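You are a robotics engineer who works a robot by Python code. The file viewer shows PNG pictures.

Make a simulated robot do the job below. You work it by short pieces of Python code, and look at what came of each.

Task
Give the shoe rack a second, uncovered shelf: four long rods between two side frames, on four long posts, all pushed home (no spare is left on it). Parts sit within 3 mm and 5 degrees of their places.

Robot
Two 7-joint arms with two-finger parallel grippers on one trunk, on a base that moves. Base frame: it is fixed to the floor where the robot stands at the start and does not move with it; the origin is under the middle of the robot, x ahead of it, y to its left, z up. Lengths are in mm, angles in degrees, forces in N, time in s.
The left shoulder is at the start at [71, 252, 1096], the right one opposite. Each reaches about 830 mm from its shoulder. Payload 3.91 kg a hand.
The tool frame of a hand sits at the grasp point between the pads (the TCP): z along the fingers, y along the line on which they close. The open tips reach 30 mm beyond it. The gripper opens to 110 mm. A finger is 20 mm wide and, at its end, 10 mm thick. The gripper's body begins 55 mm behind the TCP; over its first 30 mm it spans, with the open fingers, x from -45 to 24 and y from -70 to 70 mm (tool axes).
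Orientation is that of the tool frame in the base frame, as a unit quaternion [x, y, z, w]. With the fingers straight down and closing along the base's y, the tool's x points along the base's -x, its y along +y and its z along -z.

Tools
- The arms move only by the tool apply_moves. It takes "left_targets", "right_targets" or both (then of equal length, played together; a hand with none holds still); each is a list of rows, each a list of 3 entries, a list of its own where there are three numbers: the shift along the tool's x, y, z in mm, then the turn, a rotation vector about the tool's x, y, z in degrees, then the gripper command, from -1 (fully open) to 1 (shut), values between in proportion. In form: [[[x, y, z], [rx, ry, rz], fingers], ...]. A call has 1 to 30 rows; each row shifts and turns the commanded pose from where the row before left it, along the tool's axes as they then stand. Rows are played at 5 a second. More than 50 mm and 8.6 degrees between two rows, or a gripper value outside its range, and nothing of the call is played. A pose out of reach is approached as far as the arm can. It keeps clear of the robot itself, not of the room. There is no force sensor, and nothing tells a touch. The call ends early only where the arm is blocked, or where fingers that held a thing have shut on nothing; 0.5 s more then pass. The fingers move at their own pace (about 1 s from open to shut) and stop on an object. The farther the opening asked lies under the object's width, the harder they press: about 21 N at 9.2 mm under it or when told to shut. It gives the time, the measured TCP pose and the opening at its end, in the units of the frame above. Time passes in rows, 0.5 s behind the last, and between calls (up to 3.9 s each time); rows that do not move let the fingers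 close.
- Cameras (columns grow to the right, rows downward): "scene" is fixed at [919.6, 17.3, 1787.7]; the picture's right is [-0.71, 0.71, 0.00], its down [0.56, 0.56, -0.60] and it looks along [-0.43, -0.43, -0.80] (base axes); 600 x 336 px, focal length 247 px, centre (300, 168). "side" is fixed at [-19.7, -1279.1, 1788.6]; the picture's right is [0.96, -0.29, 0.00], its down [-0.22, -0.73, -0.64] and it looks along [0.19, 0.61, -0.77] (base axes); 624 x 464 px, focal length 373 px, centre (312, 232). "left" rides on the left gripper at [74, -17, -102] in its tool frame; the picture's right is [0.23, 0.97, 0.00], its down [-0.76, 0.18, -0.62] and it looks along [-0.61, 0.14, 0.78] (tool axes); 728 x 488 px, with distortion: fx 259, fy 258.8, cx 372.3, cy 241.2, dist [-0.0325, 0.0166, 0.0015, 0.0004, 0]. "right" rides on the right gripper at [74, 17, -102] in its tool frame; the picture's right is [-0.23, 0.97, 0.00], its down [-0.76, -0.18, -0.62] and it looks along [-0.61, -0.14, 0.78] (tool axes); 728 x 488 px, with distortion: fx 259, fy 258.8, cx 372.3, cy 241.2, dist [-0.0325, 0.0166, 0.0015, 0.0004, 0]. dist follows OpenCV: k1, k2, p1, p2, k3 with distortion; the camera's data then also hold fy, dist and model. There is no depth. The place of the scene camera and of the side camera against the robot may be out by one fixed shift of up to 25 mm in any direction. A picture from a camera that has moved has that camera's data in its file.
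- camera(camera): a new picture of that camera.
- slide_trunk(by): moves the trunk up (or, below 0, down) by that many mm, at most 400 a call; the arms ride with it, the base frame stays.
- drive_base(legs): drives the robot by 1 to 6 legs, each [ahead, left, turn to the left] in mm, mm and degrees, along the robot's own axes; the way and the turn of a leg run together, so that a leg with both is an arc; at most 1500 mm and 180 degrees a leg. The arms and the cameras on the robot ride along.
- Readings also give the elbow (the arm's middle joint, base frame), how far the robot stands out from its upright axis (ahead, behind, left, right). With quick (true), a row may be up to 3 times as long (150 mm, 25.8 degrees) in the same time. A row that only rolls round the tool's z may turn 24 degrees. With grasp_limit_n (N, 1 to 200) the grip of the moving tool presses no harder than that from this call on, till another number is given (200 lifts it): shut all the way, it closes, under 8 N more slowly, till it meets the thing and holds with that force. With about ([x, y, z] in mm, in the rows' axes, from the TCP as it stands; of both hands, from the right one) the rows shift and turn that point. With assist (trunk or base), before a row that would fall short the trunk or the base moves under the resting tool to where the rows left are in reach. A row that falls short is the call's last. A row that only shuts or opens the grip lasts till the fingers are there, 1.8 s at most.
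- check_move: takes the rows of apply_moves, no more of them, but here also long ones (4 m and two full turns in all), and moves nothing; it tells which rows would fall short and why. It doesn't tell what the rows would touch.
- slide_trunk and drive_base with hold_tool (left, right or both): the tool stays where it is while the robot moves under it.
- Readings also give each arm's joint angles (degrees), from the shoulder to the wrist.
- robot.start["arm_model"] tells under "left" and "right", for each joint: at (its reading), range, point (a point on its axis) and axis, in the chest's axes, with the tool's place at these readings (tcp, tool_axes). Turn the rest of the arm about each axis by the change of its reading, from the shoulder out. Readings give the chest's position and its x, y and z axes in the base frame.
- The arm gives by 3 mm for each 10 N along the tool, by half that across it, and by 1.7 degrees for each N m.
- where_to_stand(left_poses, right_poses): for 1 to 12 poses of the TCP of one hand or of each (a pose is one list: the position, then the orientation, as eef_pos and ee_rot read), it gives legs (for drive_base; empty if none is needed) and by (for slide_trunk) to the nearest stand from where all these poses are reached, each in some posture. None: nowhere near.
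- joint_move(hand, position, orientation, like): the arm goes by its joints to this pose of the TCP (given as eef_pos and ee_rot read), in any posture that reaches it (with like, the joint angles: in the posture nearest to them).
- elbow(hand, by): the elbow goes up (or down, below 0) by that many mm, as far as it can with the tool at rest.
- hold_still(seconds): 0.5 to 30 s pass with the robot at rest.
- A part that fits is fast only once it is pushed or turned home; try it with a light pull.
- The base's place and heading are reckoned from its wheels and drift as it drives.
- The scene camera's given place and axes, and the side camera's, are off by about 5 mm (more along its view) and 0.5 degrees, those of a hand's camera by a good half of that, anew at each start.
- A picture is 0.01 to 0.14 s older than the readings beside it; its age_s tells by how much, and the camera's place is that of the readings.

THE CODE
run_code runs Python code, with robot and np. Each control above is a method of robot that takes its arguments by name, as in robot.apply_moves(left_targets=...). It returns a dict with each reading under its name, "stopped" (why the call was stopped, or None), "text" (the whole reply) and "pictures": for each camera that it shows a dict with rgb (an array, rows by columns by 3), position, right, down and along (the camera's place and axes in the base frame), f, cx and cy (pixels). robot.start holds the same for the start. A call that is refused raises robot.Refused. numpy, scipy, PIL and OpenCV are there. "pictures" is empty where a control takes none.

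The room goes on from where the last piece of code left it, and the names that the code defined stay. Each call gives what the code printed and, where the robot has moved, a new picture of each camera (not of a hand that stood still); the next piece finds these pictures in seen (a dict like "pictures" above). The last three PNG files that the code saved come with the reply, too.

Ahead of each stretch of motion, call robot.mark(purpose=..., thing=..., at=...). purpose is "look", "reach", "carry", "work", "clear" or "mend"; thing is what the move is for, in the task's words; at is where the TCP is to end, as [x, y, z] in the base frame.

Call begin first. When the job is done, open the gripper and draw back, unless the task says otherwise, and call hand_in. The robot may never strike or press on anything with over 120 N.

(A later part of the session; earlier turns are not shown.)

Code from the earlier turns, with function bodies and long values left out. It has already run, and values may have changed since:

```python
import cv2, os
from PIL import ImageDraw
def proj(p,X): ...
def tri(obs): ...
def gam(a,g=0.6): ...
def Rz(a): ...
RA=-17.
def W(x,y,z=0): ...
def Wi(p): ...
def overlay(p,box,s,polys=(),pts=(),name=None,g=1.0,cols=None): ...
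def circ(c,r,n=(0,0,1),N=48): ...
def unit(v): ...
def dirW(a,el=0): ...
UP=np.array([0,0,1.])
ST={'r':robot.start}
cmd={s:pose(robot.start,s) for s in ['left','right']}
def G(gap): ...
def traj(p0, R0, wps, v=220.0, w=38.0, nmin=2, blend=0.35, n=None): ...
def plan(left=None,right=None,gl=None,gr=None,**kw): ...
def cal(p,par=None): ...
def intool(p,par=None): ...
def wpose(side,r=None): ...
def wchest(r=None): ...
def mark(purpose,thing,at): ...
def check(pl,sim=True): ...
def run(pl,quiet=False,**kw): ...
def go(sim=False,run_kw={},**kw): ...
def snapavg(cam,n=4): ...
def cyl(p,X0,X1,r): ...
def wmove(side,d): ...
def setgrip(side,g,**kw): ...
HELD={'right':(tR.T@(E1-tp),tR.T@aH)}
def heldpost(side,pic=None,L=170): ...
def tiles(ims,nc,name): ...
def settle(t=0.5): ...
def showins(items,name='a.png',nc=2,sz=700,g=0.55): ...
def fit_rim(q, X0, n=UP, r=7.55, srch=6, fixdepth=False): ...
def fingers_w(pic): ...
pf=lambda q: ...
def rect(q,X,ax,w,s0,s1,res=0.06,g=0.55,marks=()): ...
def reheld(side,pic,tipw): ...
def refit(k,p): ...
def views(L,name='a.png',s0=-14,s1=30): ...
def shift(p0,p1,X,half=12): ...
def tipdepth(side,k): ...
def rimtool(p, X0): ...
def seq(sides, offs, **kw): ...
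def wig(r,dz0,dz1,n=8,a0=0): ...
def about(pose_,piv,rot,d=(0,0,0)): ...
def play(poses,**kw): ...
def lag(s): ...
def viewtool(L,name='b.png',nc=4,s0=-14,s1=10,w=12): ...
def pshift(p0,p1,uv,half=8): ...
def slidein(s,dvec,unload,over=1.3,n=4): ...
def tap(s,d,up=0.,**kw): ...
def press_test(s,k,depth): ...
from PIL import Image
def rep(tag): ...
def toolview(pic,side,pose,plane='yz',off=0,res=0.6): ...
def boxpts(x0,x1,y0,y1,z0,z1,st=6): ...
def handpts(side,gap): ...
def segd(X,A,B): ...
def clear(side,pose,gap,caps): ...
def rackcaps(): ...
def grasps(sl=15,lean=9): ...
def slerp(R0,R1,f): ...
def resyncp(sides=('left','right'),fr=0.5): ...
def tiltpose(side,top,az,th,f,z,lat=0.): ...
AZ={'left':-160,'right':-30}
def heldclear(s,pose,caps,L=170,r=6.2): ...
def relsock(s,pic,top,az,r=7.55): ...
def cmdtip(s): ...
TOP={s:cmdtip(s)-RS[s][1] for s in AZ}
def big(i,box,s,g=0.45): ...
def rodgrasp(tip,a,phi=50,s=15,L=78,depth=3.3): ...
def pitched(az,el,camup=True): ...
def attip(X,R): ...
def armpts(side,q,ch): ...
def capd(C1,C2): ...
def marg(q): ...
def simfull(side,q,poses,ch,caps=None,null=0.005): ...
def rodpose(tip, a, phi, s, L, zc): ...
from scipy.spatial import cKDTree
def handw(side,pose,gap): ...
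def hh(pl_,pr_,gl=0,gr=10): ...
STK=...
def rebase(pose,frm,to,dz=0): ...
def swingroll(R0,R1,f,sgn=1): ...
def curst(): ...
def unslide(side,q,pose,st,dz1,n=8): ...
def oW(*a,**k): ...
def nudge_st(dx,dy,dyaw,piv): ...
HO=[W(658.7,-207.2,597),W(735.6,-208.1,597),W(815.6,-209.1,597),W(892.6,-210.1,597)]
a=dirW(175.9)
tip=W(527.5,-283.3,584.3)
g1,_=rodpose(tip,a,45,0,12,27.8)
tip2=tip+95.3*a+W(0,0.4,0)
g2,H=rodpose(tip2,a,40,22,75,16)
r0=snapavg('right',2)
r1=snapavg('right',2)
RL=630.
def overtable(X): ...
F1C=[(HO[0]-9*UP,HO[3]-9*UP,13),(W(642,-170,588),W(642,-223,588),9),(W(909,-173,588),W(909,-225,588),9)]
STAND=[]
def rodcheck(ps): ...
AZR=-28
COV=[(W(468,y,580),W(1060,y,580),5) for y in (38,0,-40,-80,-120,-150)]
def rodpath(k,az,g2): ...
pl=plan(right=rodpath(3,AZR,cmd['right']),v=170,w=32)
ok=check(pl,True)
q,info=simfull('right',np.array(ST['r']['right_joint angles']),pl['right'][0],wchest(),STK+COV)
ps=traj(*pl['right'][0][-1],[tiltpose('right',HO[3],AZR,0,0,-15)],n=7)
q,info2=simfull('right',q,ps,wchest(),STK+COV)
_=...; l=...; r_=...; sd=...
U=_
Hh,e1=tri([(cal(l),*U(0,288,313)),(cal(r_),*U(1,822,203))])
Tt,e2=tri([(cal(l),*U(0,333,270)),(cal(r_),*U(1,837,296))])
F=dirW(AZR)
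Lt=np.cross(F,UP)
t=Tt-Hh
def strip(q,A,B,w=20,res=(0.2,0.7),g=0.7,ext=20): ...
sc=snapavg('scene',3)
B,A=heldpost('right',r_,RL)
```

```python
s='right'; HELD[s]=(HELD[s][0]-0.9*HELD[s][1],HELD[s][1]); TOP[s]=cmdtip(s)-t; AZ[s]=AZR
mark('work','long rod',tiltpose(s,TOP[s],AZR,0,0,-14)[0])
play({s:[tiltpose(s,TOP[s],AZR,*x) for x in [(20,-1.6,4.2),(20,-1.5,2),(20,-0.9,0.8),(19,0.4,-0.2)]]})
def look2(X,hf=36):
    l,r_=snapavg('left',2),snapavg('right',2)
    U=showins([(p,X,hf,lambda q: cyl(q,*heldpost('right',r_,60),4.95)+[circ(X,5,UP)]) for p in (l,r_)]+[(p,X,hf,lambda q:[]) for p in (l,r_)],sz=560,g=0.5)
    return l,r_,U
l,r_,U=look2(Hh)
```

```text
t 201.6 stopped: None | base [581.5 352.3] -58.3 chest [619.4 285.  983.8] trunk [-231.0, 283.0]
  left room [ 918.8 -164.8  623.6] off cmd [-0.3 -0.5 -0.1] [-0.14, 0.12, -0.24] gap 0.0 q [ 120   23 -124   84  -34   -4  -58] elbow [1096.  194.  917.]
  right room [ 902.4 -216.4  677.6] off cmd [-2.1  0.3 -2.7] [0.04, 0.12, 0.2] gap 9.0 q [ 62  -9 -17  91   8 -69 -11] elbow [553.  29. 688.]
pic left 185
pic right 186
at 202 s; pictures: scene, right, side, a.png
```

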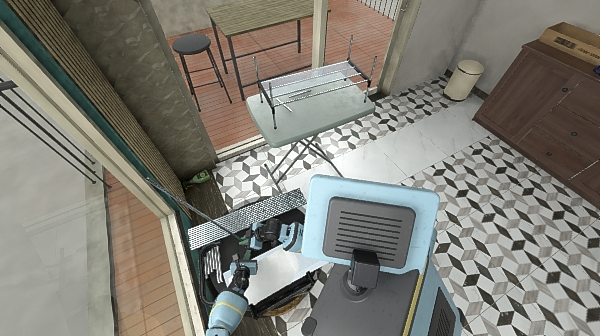

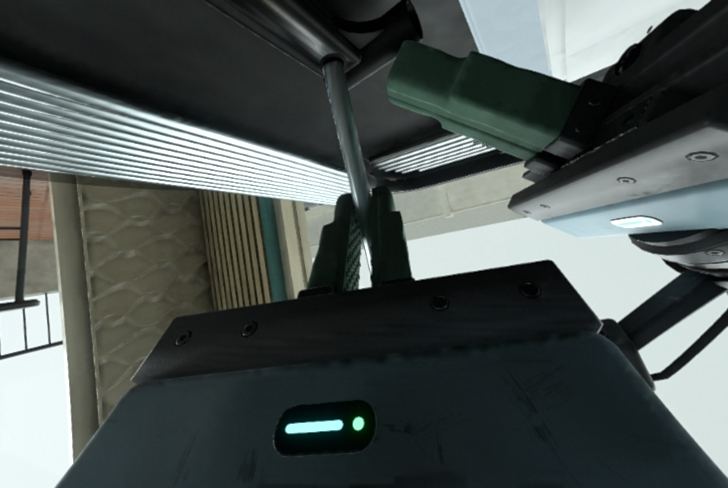

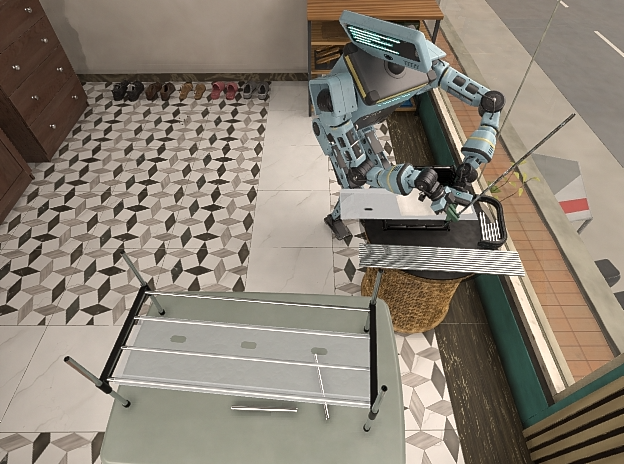

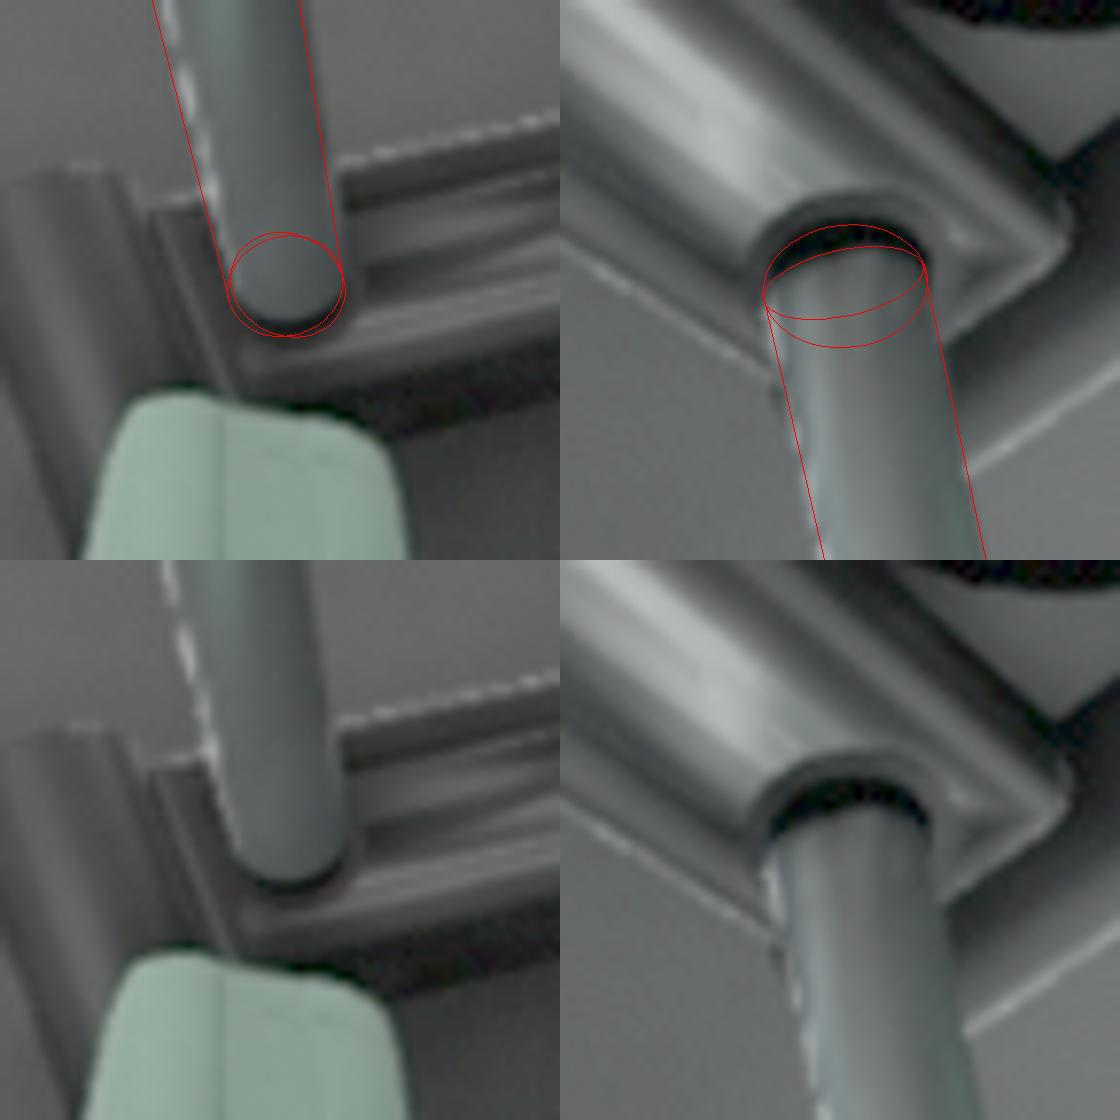

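```python
lprev=l; lag0=lag(s)
play({s:[tiltpose(s,TOP[s],AZR,*x) for x in [(17,0.5,-1.0),(13,0.6,-1.3),(8,0.6,-1.9),(4,0.5,-2.6),(1,0.3,-3.8),(0,0.2,-5.2)]]})
l,r_,U=look2(Hh); print(lag(s)-lag0)
```

```text
t 203.1 stopped: None | base [581.5 352.3] -58.3 chest [619.4 285.  983.8] trunk [-231.0, 283.0]
  left room [ 918.8 -164.8  623.6] off cmd [-0.2 -0.5 -0.1] [-0.09, 0.16, -0.27] gap 0.0 q [ 120   23 -124   84  -34   -4  -58] elbow [1096.  194.  917.]
  right room [ 878.9 -203.7  672.9] off cmd [-1.4  0.2 -2. ] [-0.23, 0.27, 0.02] gap 9.0 q [ 50  -4 -18  98  16 -46 -16] elbow [499.  69. 655.]
pic left 187
pic right 188
0.7040303268040589
at 203 s; pictures: scene, right, side, a.png
```

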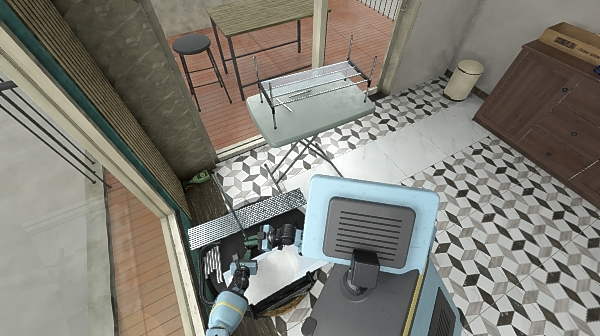

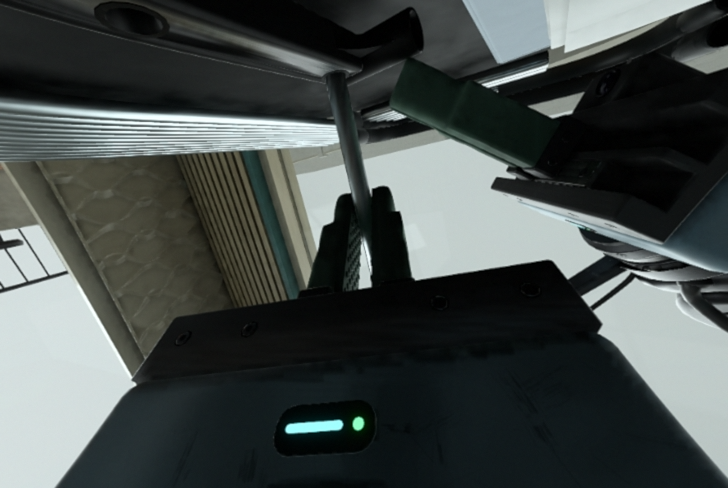

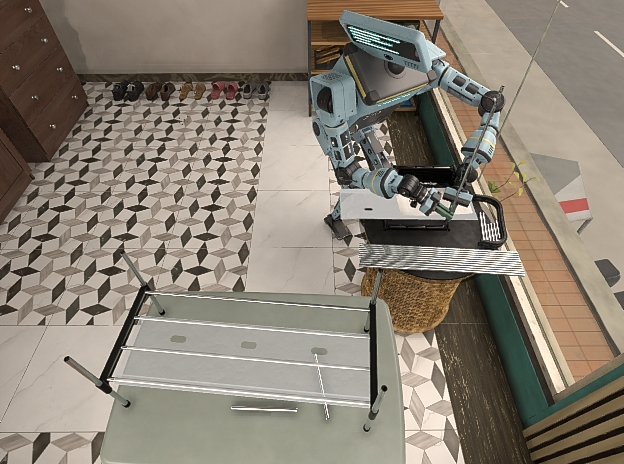

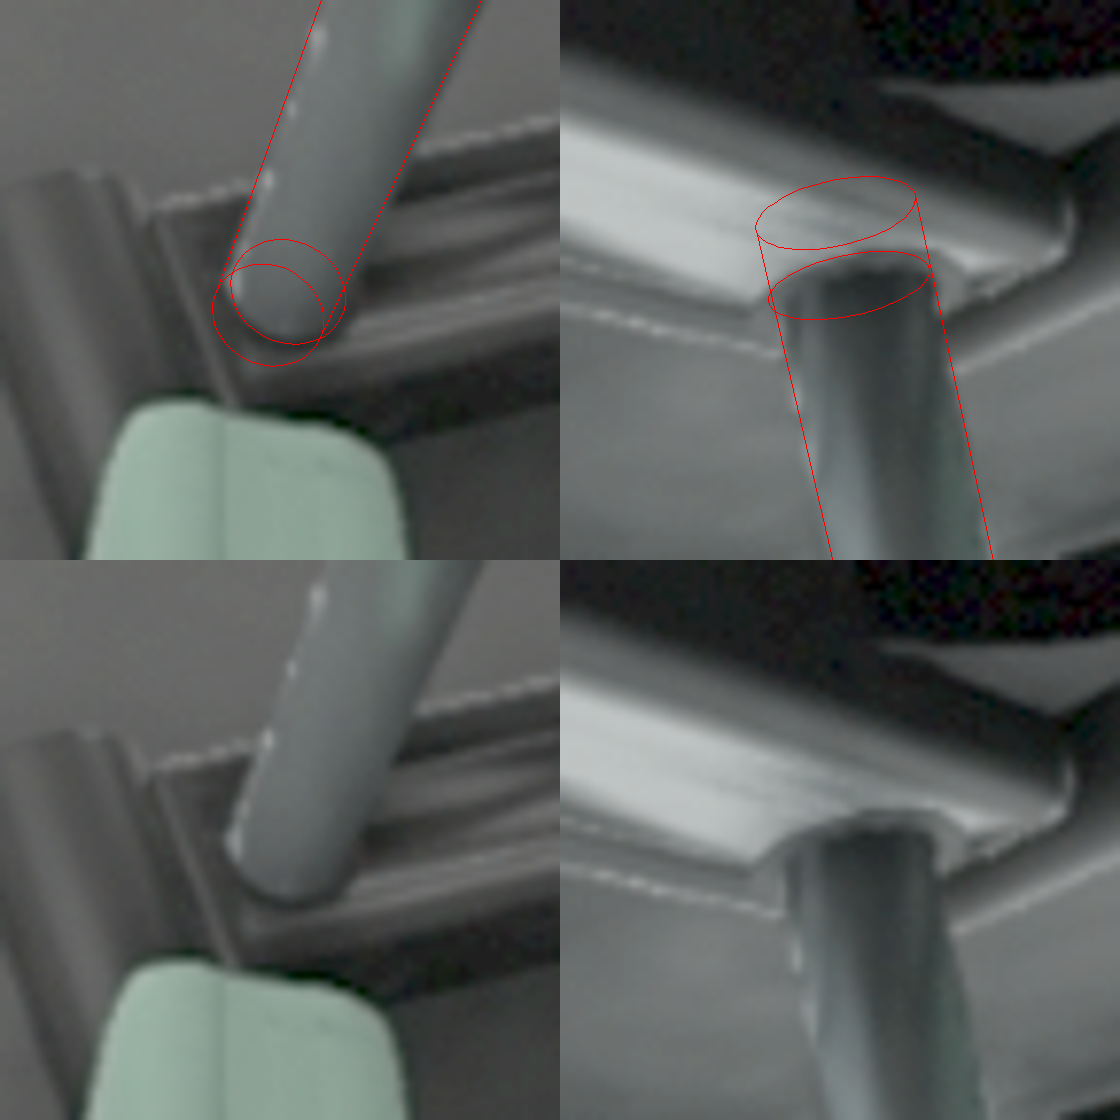

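```python
lag0=lag(s); z0=wpose(s)[0][2]
seq([s],[-4*UP,-8*UP,-11*UP,-13.5*UP],quiet=True); L0=lag(s)-lag0; print('lag',L0,'sank',z0-wpose(s)[0][2])
la,ra=snapavg('left',2),snapavg('right',2)
seq([s],[L0*UP,(L0+2.2)*UP],quiet=True); print(lag(s)-lag0)
lb,rb=snapavg('left',2),snapavg('right',2); sd,sc=snapavg('side',2),snapavg('scene',2)
viewtool([r_,ra,rb],'a.png',s0=-10,s1=25,w=14,nc=3)
B,A=heldpost('right',rb,RL); print(Wi(A),Wi(B))
tiles([strip(cal(p),Hh-13*UP,Hh+617*UP) for p in (sd,sc)],4,'b.png')
```

```text
lag 5.181856070737695 sank 8.318143929262305
pic left 189
pic right 190
-0.7879361245015843
pic left 191
pic right 192
pic side 193
pic scene 194
[ 892.8 -210.2  585.3] [ 897.4 -209.6 1215.3]
at 205 s; pictures: scene, right, side, a.png, b.png
```

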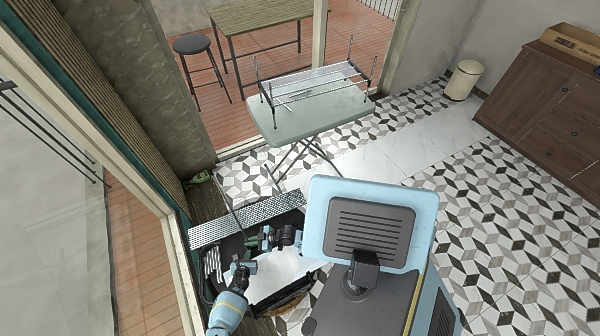

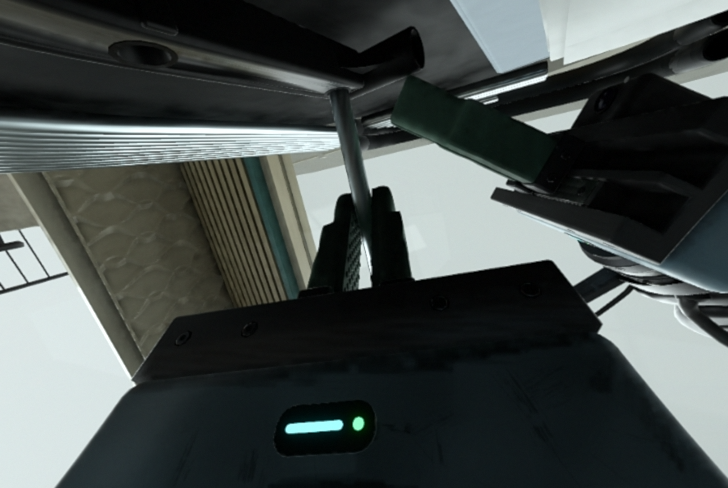

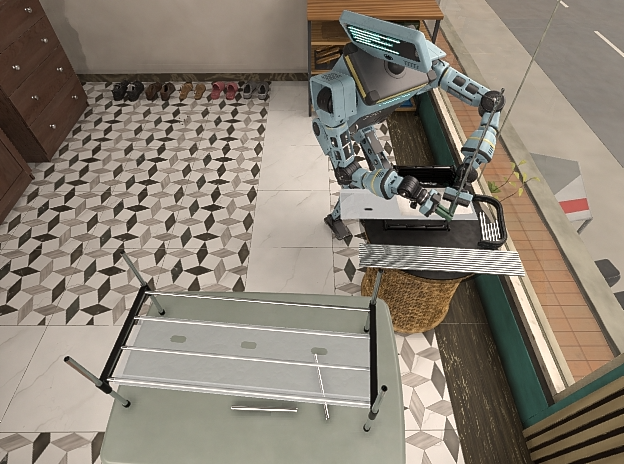

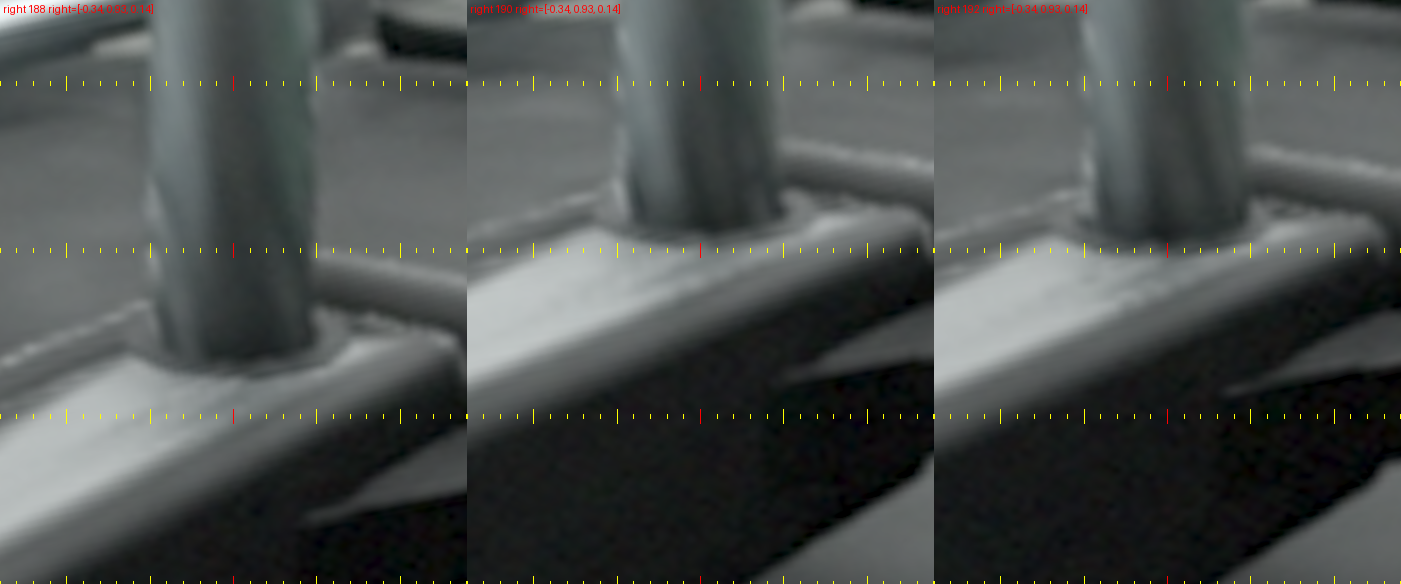

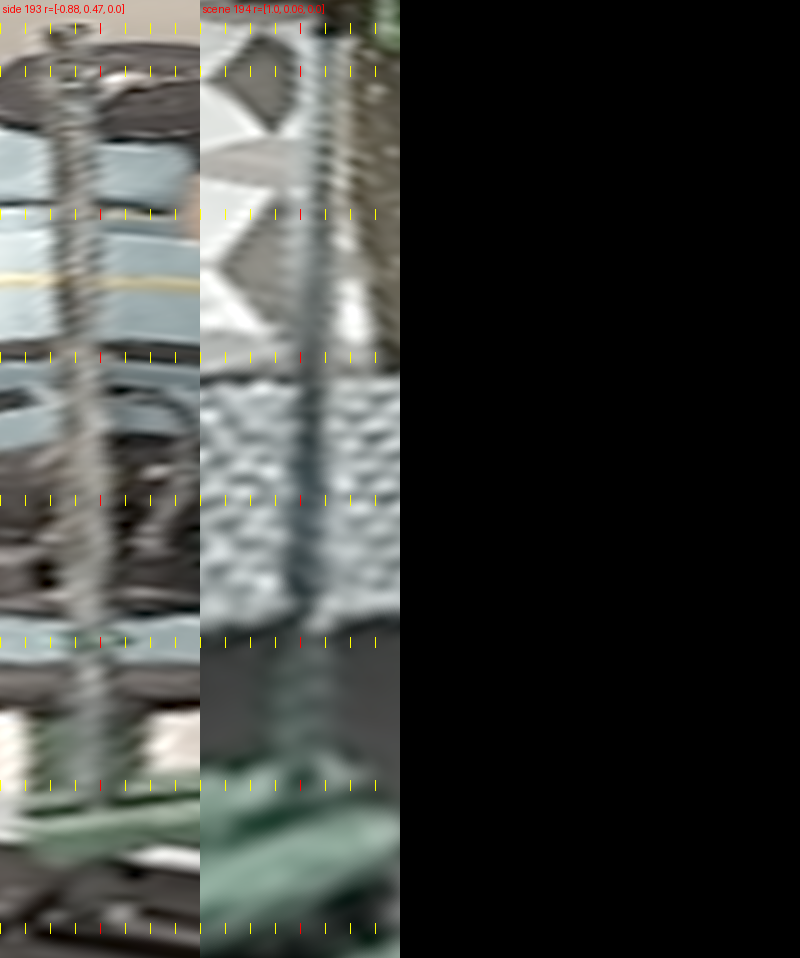

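```python
print('right cam: frame',shift(ra,rb,Hh-6*UP,12),'guard',shift(ra,rb,cmd['left'][0]+cmd['left'][1]@np.array([0,10,25.]),20),'hole3',shift(ra,rb,HO[2],25))
print('left cam: sleeve',shift(la,lb,W(909,-220,592),9),'hole3',shift(la,lb,HO[2],9),'hole1',shift(la,lb,HO[0],12),'paper',shift(la,lb,W(720,-135,584),12),'handle',shift(la,lb,W(1022,-303,600),16))
print('left cam vs before: sleeve',shift(l,la,W(909,-220,592),9),'hole3',shift(l,la,HO[2],9),'hole1',shift(l,la,HO[0],12),'paper',shift(l,la,W(720,-135,584),12),'handle',shift(l,la,W(1022,-303,600),16))
```

```text
right cam: frame [0.4 0.5] guard [1.3 0.4] hole3 [0.5 0.9]
left cam: sleeve [0.8 1.3] hole3 [ 0.6 -0.3] hole1 [ 2.3 -3.4] paper [-1.4 -4.5] handle [ 0.  -0.4]
Traceback (most recent call last):
  File "code121", line 3, in <module>
    print('left cam vs before: sleeve',shift(l,la,W(909,-220,592),9),'hole3',shift(l,la,HO[2],9),'hole1',shift(l,la,HO[0],12),'paper',shift(l,la,W(720,-135,584),12),'handle',shift(l,la,W(1022,-303,600),16))
                                                                                                         ~~~~~^^^^^^^^^^^^^^^
  File "code45", line 5, in shift
    _,M2=cv2.findTransformECC(T,B,M.copy(),cv2.MOTION_TRANSLATION,(3,100,1e-5),None,3); d=M2[:,2]-M[:,2]
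         ~~~~~~~~~~~~~~~~~~~~^^^^^^^^^^^^^^^^^^^^^^^^^^^^^^^^^^^^^^^^^^^^^^^^^^^^^^^^^
cv2.error: OpenCV(4.12.0) /io/opencv/modules/video/src/ecc.cpp:589: error: (-7:Iterations do not converge) The algorithm stopped before its convergence. The correlation is going to be minimized. Images may be uncorrelated or non-overlapped in function 'findTransformECC'
at 205 s; pictures: none, as the robot has not moved
```

```python
seq([s],[1.5*UP],quiet=True); settle(0.6); print(lag(s)-lag0)
lb,rb=snapavg('left',2),snapavg('right',2); sd,sc=snapavg('side',2),snapavg('scene',2)
print('right cam: frame',shift(ra,rb,Hh-6*UP,12),'guard',shift(ra,rb,cmd['left'][0]+cmd['left'][1]@np.array([0,10,25.]),20),'hole3',shift(ra,rb,HO[2],25))
viewtool([ra,rb],'a.png',s0=-10,s1=25,w=24,nc=2)
B,A=heldpost('right',rb,RL); print(Wi(A),Wi(B))
tiles([strip(cal(p),Hh-13*UP,Hh+617*UP) for p in (sd,sc)],2,'b.png')
```

```text
0.9570195245819377
pic left 195
pic right 196
pic side 197
pic scene 198
right cam: frame [-0.   2.4] guard [0.6 1.9] hole3 [0.  2.9]
[ 892.6 -210.9  587.6] [ 896.  -208.9 1217.6]
at 206 s; pictures: scene, side, a.png, b.png
```

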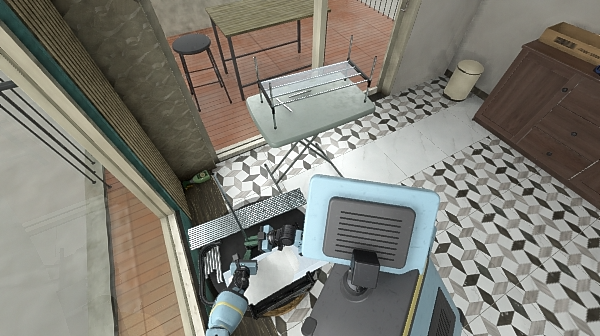

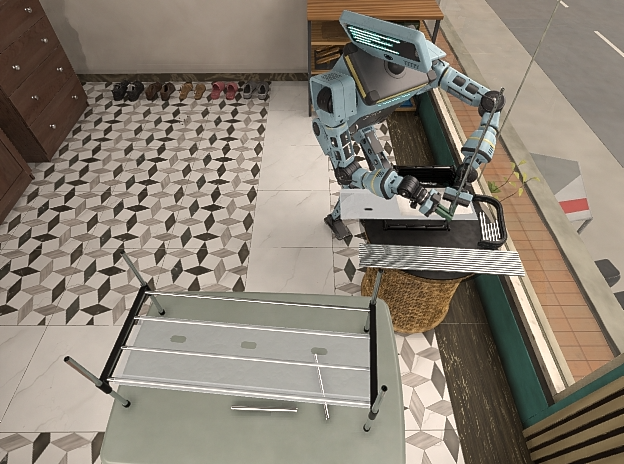

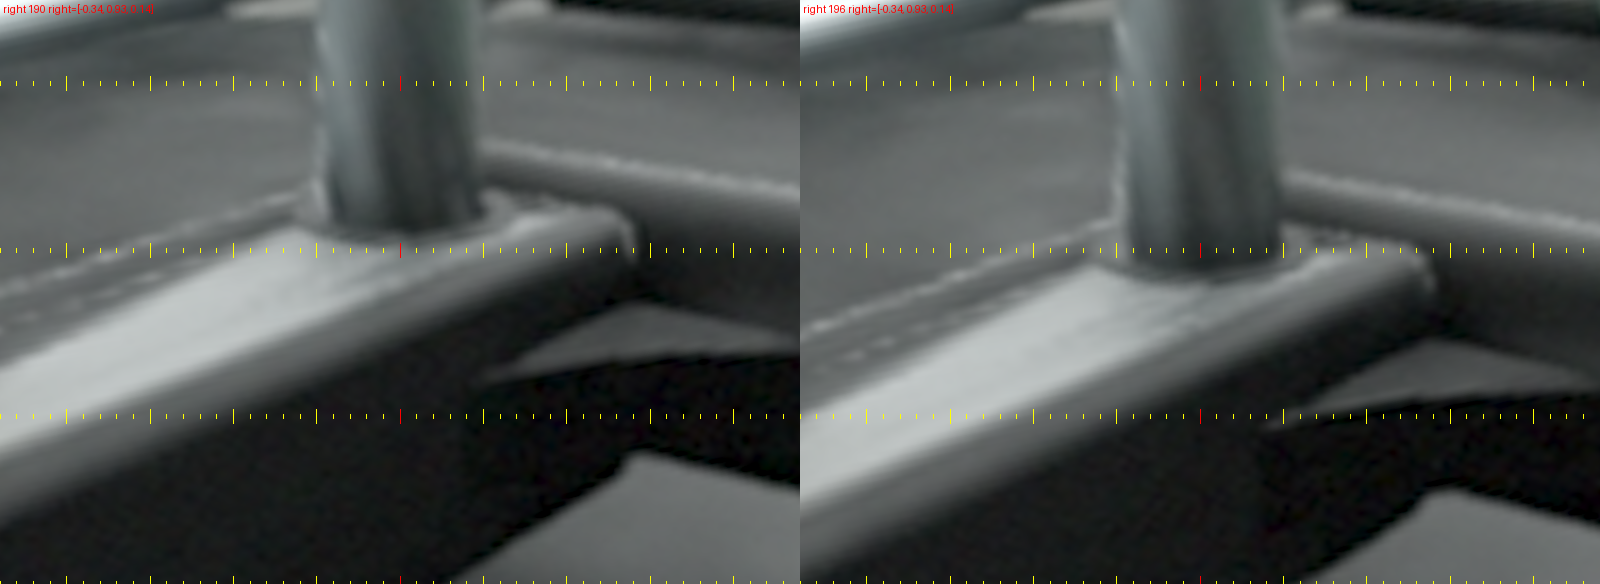

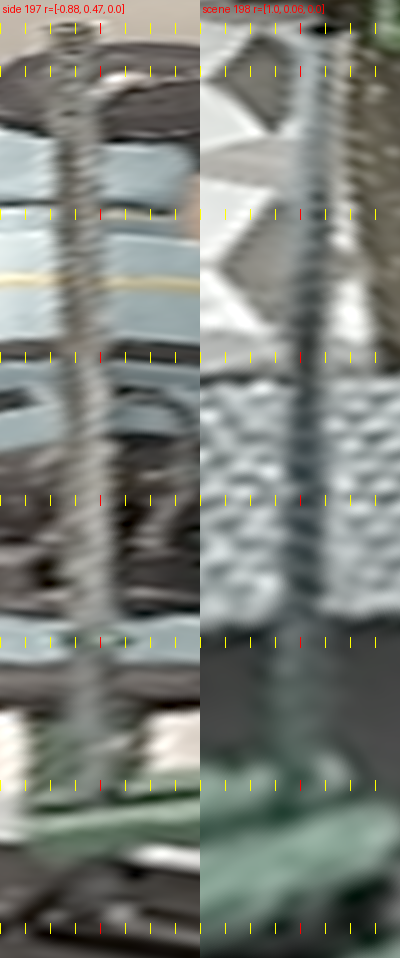

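```python
play({s:[about(cmd[s],cmdtip(s),dirW(90)*-0.3,-2*UP),about(cmd[s],cmdtip(s),dirW(90)*-0.3,-3.4*UP)]},quiet=True)
mark('clear','long rod',cmd[s][0])
setgrip(s,G(20)); ra=snapavg('right',1); settle(1.0)
lb,rb=snapavg('left',2),snapavg('right',2); sd,sc=snapavg('side',2),snapavg('scene',2)
tiles([strip(cal(p),Hh-13*UP,Hh+617*UP,w=30) for p in (sd,sc,ra,rb)],4,'b.png')
```

```text
t 207.5 stopped: None | base [581.5 352.3] -58.3 chest [619.9 285.7 985.4] trunk [-231.0, 283.0]
  left room [ 919.  -164.5  624.2] off cmd [-0.1 -0.2  0.5] [-0.19, 0.08, -0.2] gap 0.0 q [ 120   23 -124   84  -34   -4  -58] elbow [1096.  194.  917.]
  right room [ 878.9 -202.8  664.3] off cmd [-1.   1.1 -2.5] [-0.2, 0.19, 0.14] gap 19.9 q [ 50  -4 -18  97  16 -44 -16] elbow [497.  71. 656.]
pic right 199
pic left 200
pic right 201
pic side 202
pic scene 203
at 209 s; pictures: scene, right, side, b.png
```

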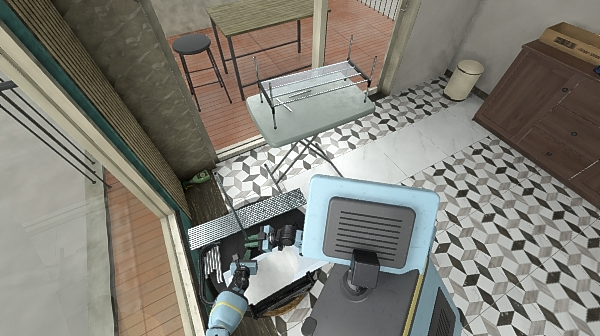

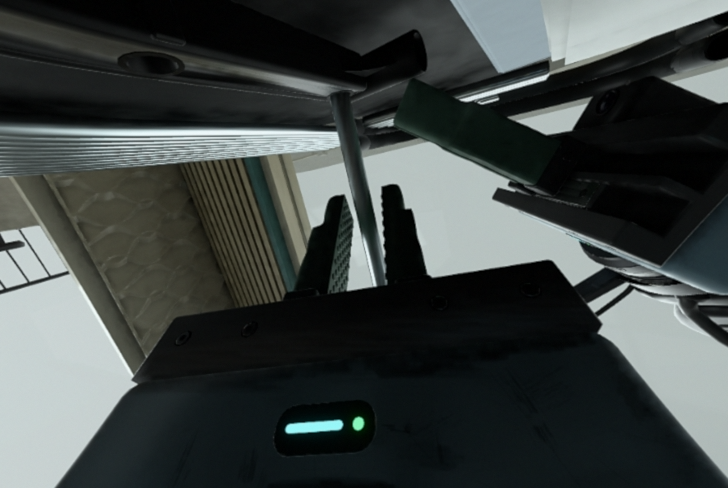

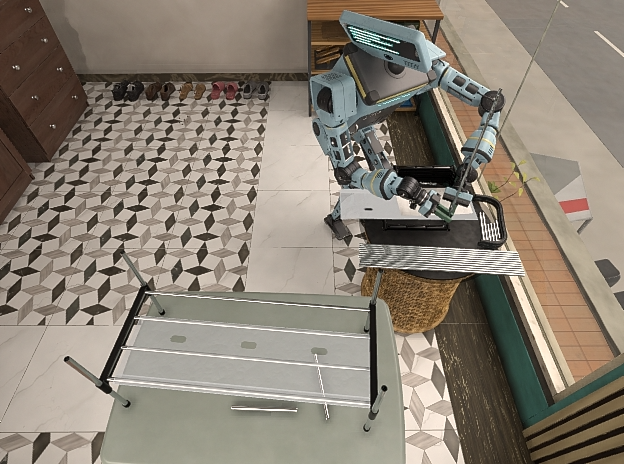

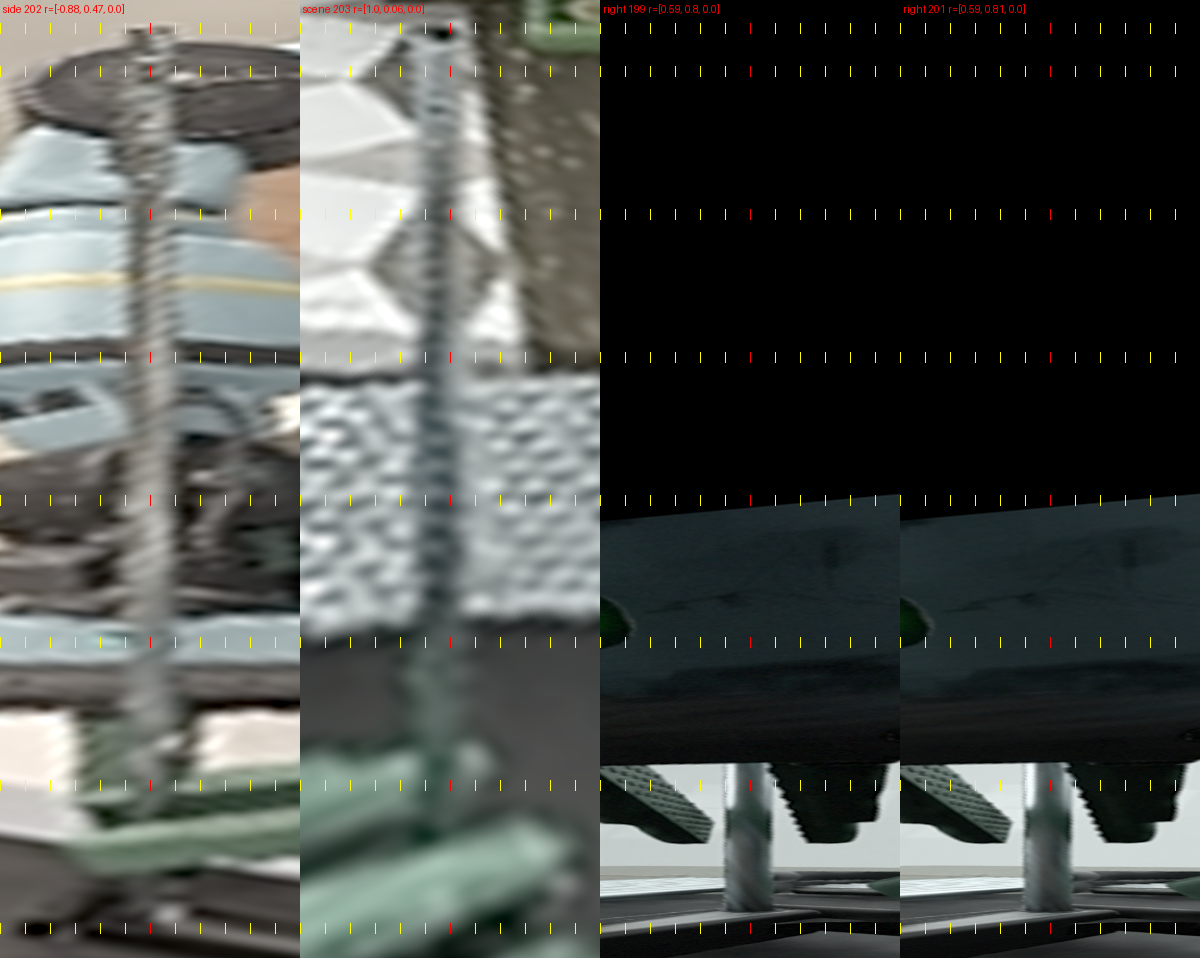

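```python
HO[3]=Hh.copy(); STAND.append((Hh,Hh+617*UP,5))
TIPS=[W(527.5,-283.3,584.3),W(526.5,-294.1,584.3),W(528.5,-305.1,584.3),W(524,-315.6,584.3)]
def to_rod(j):
    global g1,tip
    tip=TIPS[j]; g1,_=rodpose(tip,a,45,0,12,27.8); p1=(g1[0]-g1[1][:,2]*12,g1[1])
    c=cmd['right']; w0=(c[0]-dirW(AZR)*50+18*UP,c[1]); w1=(p1[0]-g1[1][:,2]*30+W(10,0,10),g1[1])
    pl=plan(right=[w0,w1,p1],gr=lambda f:G(26) if f<0.45 else G(16),v=190,w=36); ok=check(pl,False)
    ps=pl['right'][0]; cl=[int(min(clear('right',x,26,F1C+STK+STAND))) for x in ps]; hz=[overtable(handw('right',x,26)) for x in ps]
    q,info=simfull('right',np.array(ST['r']['right_joint angles']),ps,wchest(),STK+COV); print(cl,hz,np.round(q),info)
    assert ok and min(cl[3:])>15 and info['c']>15 and min(hz)>595
    mark('reach','long rod',g1[0]); run(pl); r_=snapavg('right',2); sd,sc=snapavg('side',2),snapavg('scene',2)
    tiles([overlay(cal(r_),(290,120,430,260),5,cyl(cal(r_),tip,tip-300*a,4.95),g=0.8)]+[strip(cal(p),x[0]-13*UP,x[0]+617*UP,w=16,res=(0.25,0.95)) for x in STAND for p in (sd,sc)][:0],1,'a.png')
    combview()
def combview(name='b.png',ks=None):
    sd,sc=snapavg('side',2),snapavg('scene',2); ks=ks or range(3,3-len(STAND),-1)
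    tiles([strip(cal(p),HO[k]-13*UP,HO[k]+617*UP,w=16,res=(0.2,0.95)) for p in (sd,sc) for k in ks],2*len(list(ks)),name)
to_rod(1)
```

```text
check: 14 rows; every row is in reach
[7, 28, 49, 50, 42, 34, 27, 23, 22, 24, 37, 64, 65, 63] [611, 623, 629, 635, 641, 635, 629, 623, 618, 614, 610, 607, 590, 575] [ 38.  31. -17. 119.  -9. -85. -29.] {'m': 19, 'e': np.float64(0.0), 'c': 22, 's6': 46, 'dq': 8}
Traceback (most recent call last):
  File "code124", line 17, in <module>
    to_rod(1)
    ~~~~~~^^^
  File "code124", line 10, in to_rod
    assert ok and min(cl[3:])>15 and info['c']>15 and min(hz)>595
           ^^^^^^^^^^^^^^^^^^^^^^^^^^^^^^^^^^^^^^^^^^^^^^^^^^^^^^
AssertionError
at 209 s; pictures: scene, side
```

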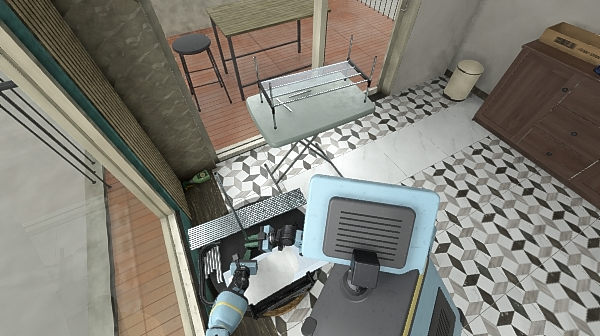

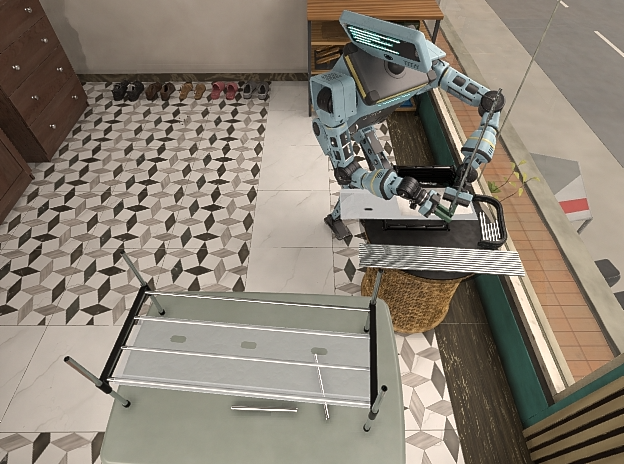

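```python
def to_rod(j,az=AZR):
    global g1,tip
    tip=TIPS[j]; g1,_=rodpose(tip,a,45,0,12,27.8); p1=(g1[0]-g1[1][:,2]*12,g1[1])
    c=cmd['right']; w0=(c[0]-dirW(az)*50+26*UP,c[1]); w1=(p1[0]-g1[1][:,2]*30+W(6,0,14),g1[1])
    pl=plan(right=[w0,w1,p1],gr=lambda f:G(26) if f<0.45 else G(16),v=190,w=36); ok=check(pl,False)
    ps=pl['right'][0]; cl=[int(min(clear('right',x,26,F1C+STK+STAND))) for x in ps]; hz=[overtable(handw('right',x,26)) for x in ps]
    q,info=simfull('right',np.array(ST['r']['right_joint angles']),ps,wchest(),STK+COV); print(cl,hz,np.round(q),info)
    assert ok and min(cl[3:])>15 and info['c']>15 and min(hz[:-2])>595
    mark('reach','long rod',g1[0]); run(pl); r_=snapavg('right',2)
    overlay(cal(r_),(290,120,430,260),5,cyl(cal(r_),tip,tip-300*a,4.95),g=0.8,name='a.png')
    combview()
to_rod(1)
```

```text
check: 15 rows; every row is in reach
[7, 24, 44, 60, 52, 44, 37, 31, 27, 25, 31, 47, 72, 68, 63] [613, 628, 635, 640, 646, 644, 638, 632, 627, 622, 618, 614, 611, 590, 575] [ 38.  31. -17. 119.  -9. -85. -29.] {'m': 18, 'e': np.float64(0.0), 'c': 21, 's6': 46, 'dq': 8}
t 212.1 stopped: None | base [581.5 352.3] -58.3 chest [620.  285.6 985.1] trunk [-231.0, 283.0]
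  left room [ 919.2 -164.6  624.2] off cmd [ 0.1 -0.3  0.5] [-0.18, 0.05, -0.21] gap 0.0 q [ 120   23 -124   84  -34   -4  -58] elbow [1096.  194.  917.]
  right room [ 539.4 -266.9  611.3] off cmd [-1.  -0.  -1.1] [0.04, 0.38, 0.13] gap 15.8 q [ 38  31 -18 119  -9 -86 -29] elbow [292.  25. 684.]
pic right 204
pic side 205
pic scene 206
at 212 s; pictures: scene, right, side, a.png, b.png
```

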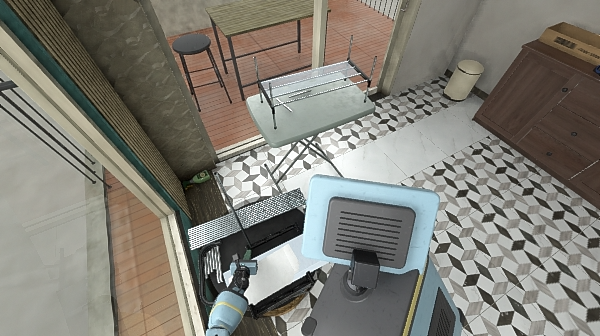

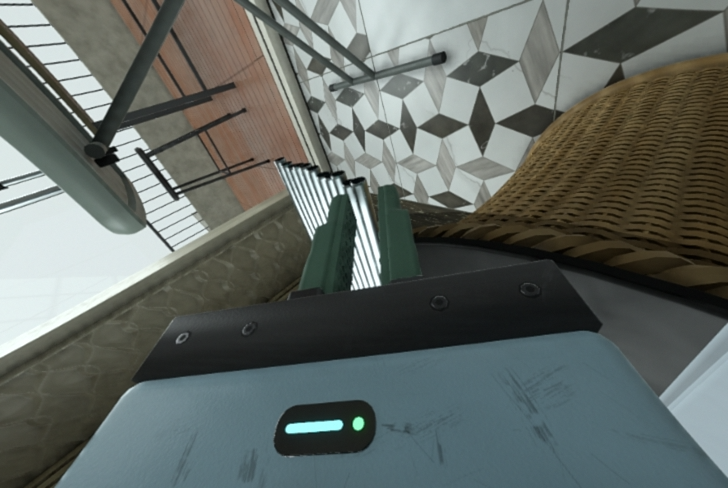

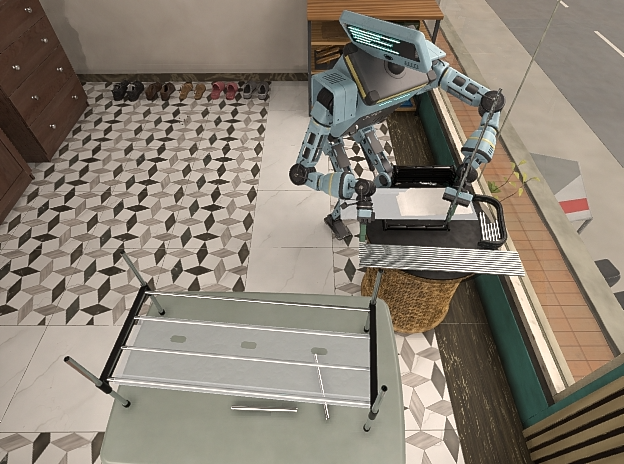

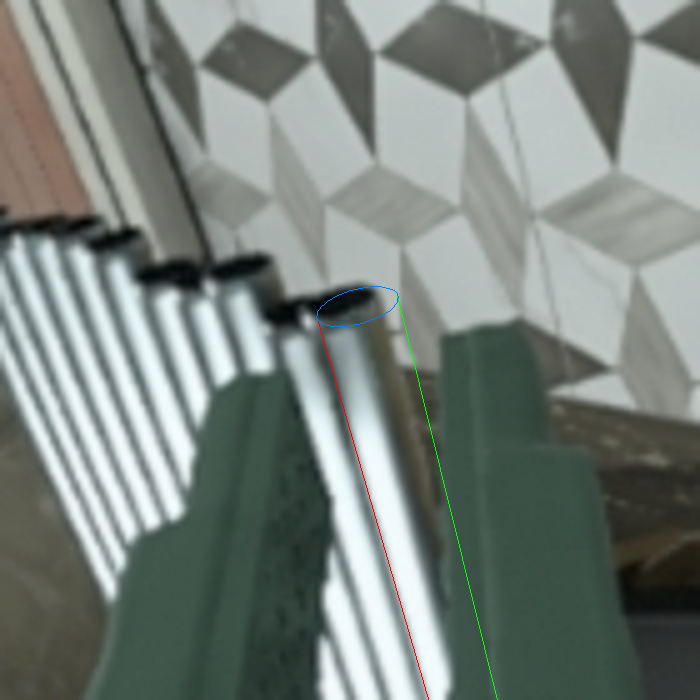

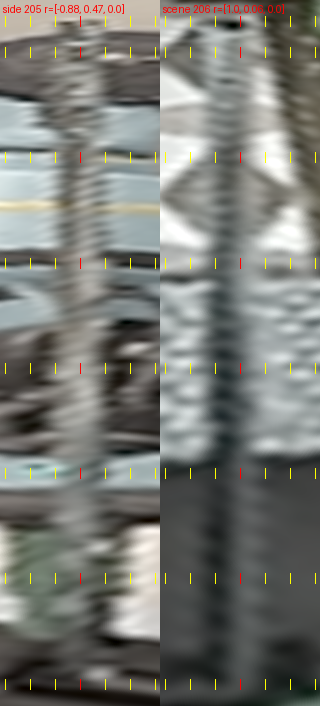

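```python
def take_rod(tip,zc=28.5,L=74.5):
    g1,_=rodpose(tip,a,45,0,12,zc)
    go(right=[g1],n=2,run_kw=dict(quiet=True)); setgrip('right',1,grasp_limit_n=6); gap=ST['r']['right_finger_gap']; assert 8<gap<11
    mark('work','long rod',g1[0]+97*a); go(right=[wmove('right',97*a+W(0,0.8,0.3))],v=130,run_kw=dict(quiet=True)); assert 8<ST['r']['right_finger_gap']<11
    g2,H=rodpose(tip+97.3*a+W(0,0.4,0),a,40,22,L,16); mark('reach','long rod',g2[0])
    setgrip('right',G(18),quiet=True,grasp_limit_n=200); go(right=[g2],run_kw=dict(quiet=True)); setgrip('right',1); assert 8<ST['r']['right_finger_gap']<10
    HELD['right']=H
def rodpath(k,az,g2,f=0.6):
    hv=tiltpose('right',HO[k],az,20,-1.5,9)
    w0=about(g2,g2[0],np.cross(a,UP)*-3,12*a+14*UP)
    w3=(hv[0]-dirW(az)*20+22*UP,hv[1])
    R2=slerp(g2[1],hv[1],f); w2=(w0[0]*0.65+w3[0]*0.35+48*UP,R2)
    return [w0,w2,w3,hv]
def carry_rod(k,az=AZR,wps=None):
    global l,r_,U
    pl=plan(right=wps or rodpath(k,az,cmd['right']),v=170,w=32); ok=check(pl,False); rodcheck(pl['right'][0])
    q,info=simfull('right',np.array(ST['r']['right_joint angles']),pl['right'][0],wchest(),STK+COV); print(info)
    tt,d=HELD['right']; rr=min(segd(x[0]+(tt-np.outer(np.linspace(0,RL,100),d))@x[1].T,A,B).min()-10 for x in pl['right'][0] for A,B,_ in STAND)
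    hc=min(min(clear('right',x,10,F1C+STK+STAND)) for x in pl['right'][0])
    assert ok and info['c']>15 and rr>20 and hc>18
    mark('carry','long rod',pl['right'][0][-1][0]); run(pl); settle(0.7); l,r_,U=look2(HO[k])
take_rod(TIPS[1]+W(-0.2,-2.3,0)); carry_rod(2)
```

```text
check: 2 rows; every row is in reach
t 213.6 stopped: None | base [581.5 352.3] -58.3 chest [620.1 285.7 985.1] trunk [-231.0, 283.0]
  left room [ 919.2 -164.5  624.1] off cmd [ 0.1 -0.2  0.4] [-0.18, 0.05, -0.21] gap 0.0 q [ 120   23 -124   84  -34   -4  -58] elbow [1096.  194.  917.]
  right room [ 538.8 -276.7  604. ] off cmd [-0.9  0.5 -0.4] [0.12, 0.37, 0.01] gap 9.1 q [ 39  31 -17 116  -9 -84 -29] elbow [294.  20. 682.]
check: 5 rows; every row is in reach
check: 4 rows; every row is in reach
t 217.3 stopped: None | base [581.5 352.3] -58.3 chest [620.1 285.7 985.1] trunk [-231.0, 283.0]
  left room [ 919.2 -164.5  624.1] off cmd [ 0.1 -0.2  0.4] [-0.13, 0.09, -0.24] gap 0.0 q [ 120   23 -124   84  -34   -4  -58] elbow [1096.  194.  917.]
  right room [ 510.8 -285.   595.6] off cmd [ 0.6  0.3 -0.1] [0.09, 0.13, 0.07] gap 8.9 q [  48   27  -22  106  -16 -103  -30] elbow [340. -10. 684.]
check: 16 rows; every row is in reach
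hand z, rod z, hand clr, left clr, rod-rod, top
[[ 603  622  630  611  622  633  643  652  659  664  667  671  675  679  671  659]
 [ 599  616  628  636  640  638  627  623  625  625  625  625  626  627  618  606]
 [  79   79   75   79   84   75   70   65   65   68   69   70   73   63   37   28]
 [ 127  131  151  147  154  171  188  197  199  194  182  159  132  108   83   69]
 [ 101   95   89   85   81   79   76   73   69   64   57   50   42   31   24   24]
 [1048 1056 1062 1063 1058 1048 1037 1027 1019 1014 1010 1006  999  992  995 1005]
 [-333 -327 -322 -317 -314 -313 -312 -311 -309 -307 -305 -303 -301 -301 -304 -310]
 [ 621  689  755  820  883  944  998 1045 1086 1119 1146 1171 1192 1211 1210 1198]]
{'m': 11, 'e': np.float64(0.0), 'c': 23, 's6': 78, 'dq': 5}
t 220.9 stopped: None | base [581.5 352.3] -58.3 chest [620.1 285.6 985.1] trunk [-231.0, 283.0]
  left room [ 919.1 -164.6  624.1] off cmd [ 0.1 -0.3  0.4] [-0.13, 0.09, -0.24] gap 0.0 q [ 120   23 -124   84  -34   -4  -58] elbow [1096.  194.  917.]
  right room [ 825.8 -214.7  684.8] off cmd [-0.5  0.  -1.9] [-0.01, 0.23, 0.48] gap 8.8 q [ 55  -6 -11 105  12 -78 -17] elbow [515.  51. 670.]
pic left 207
pic right 208
at 222 s; pictures: scene, right, side, a.png
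```

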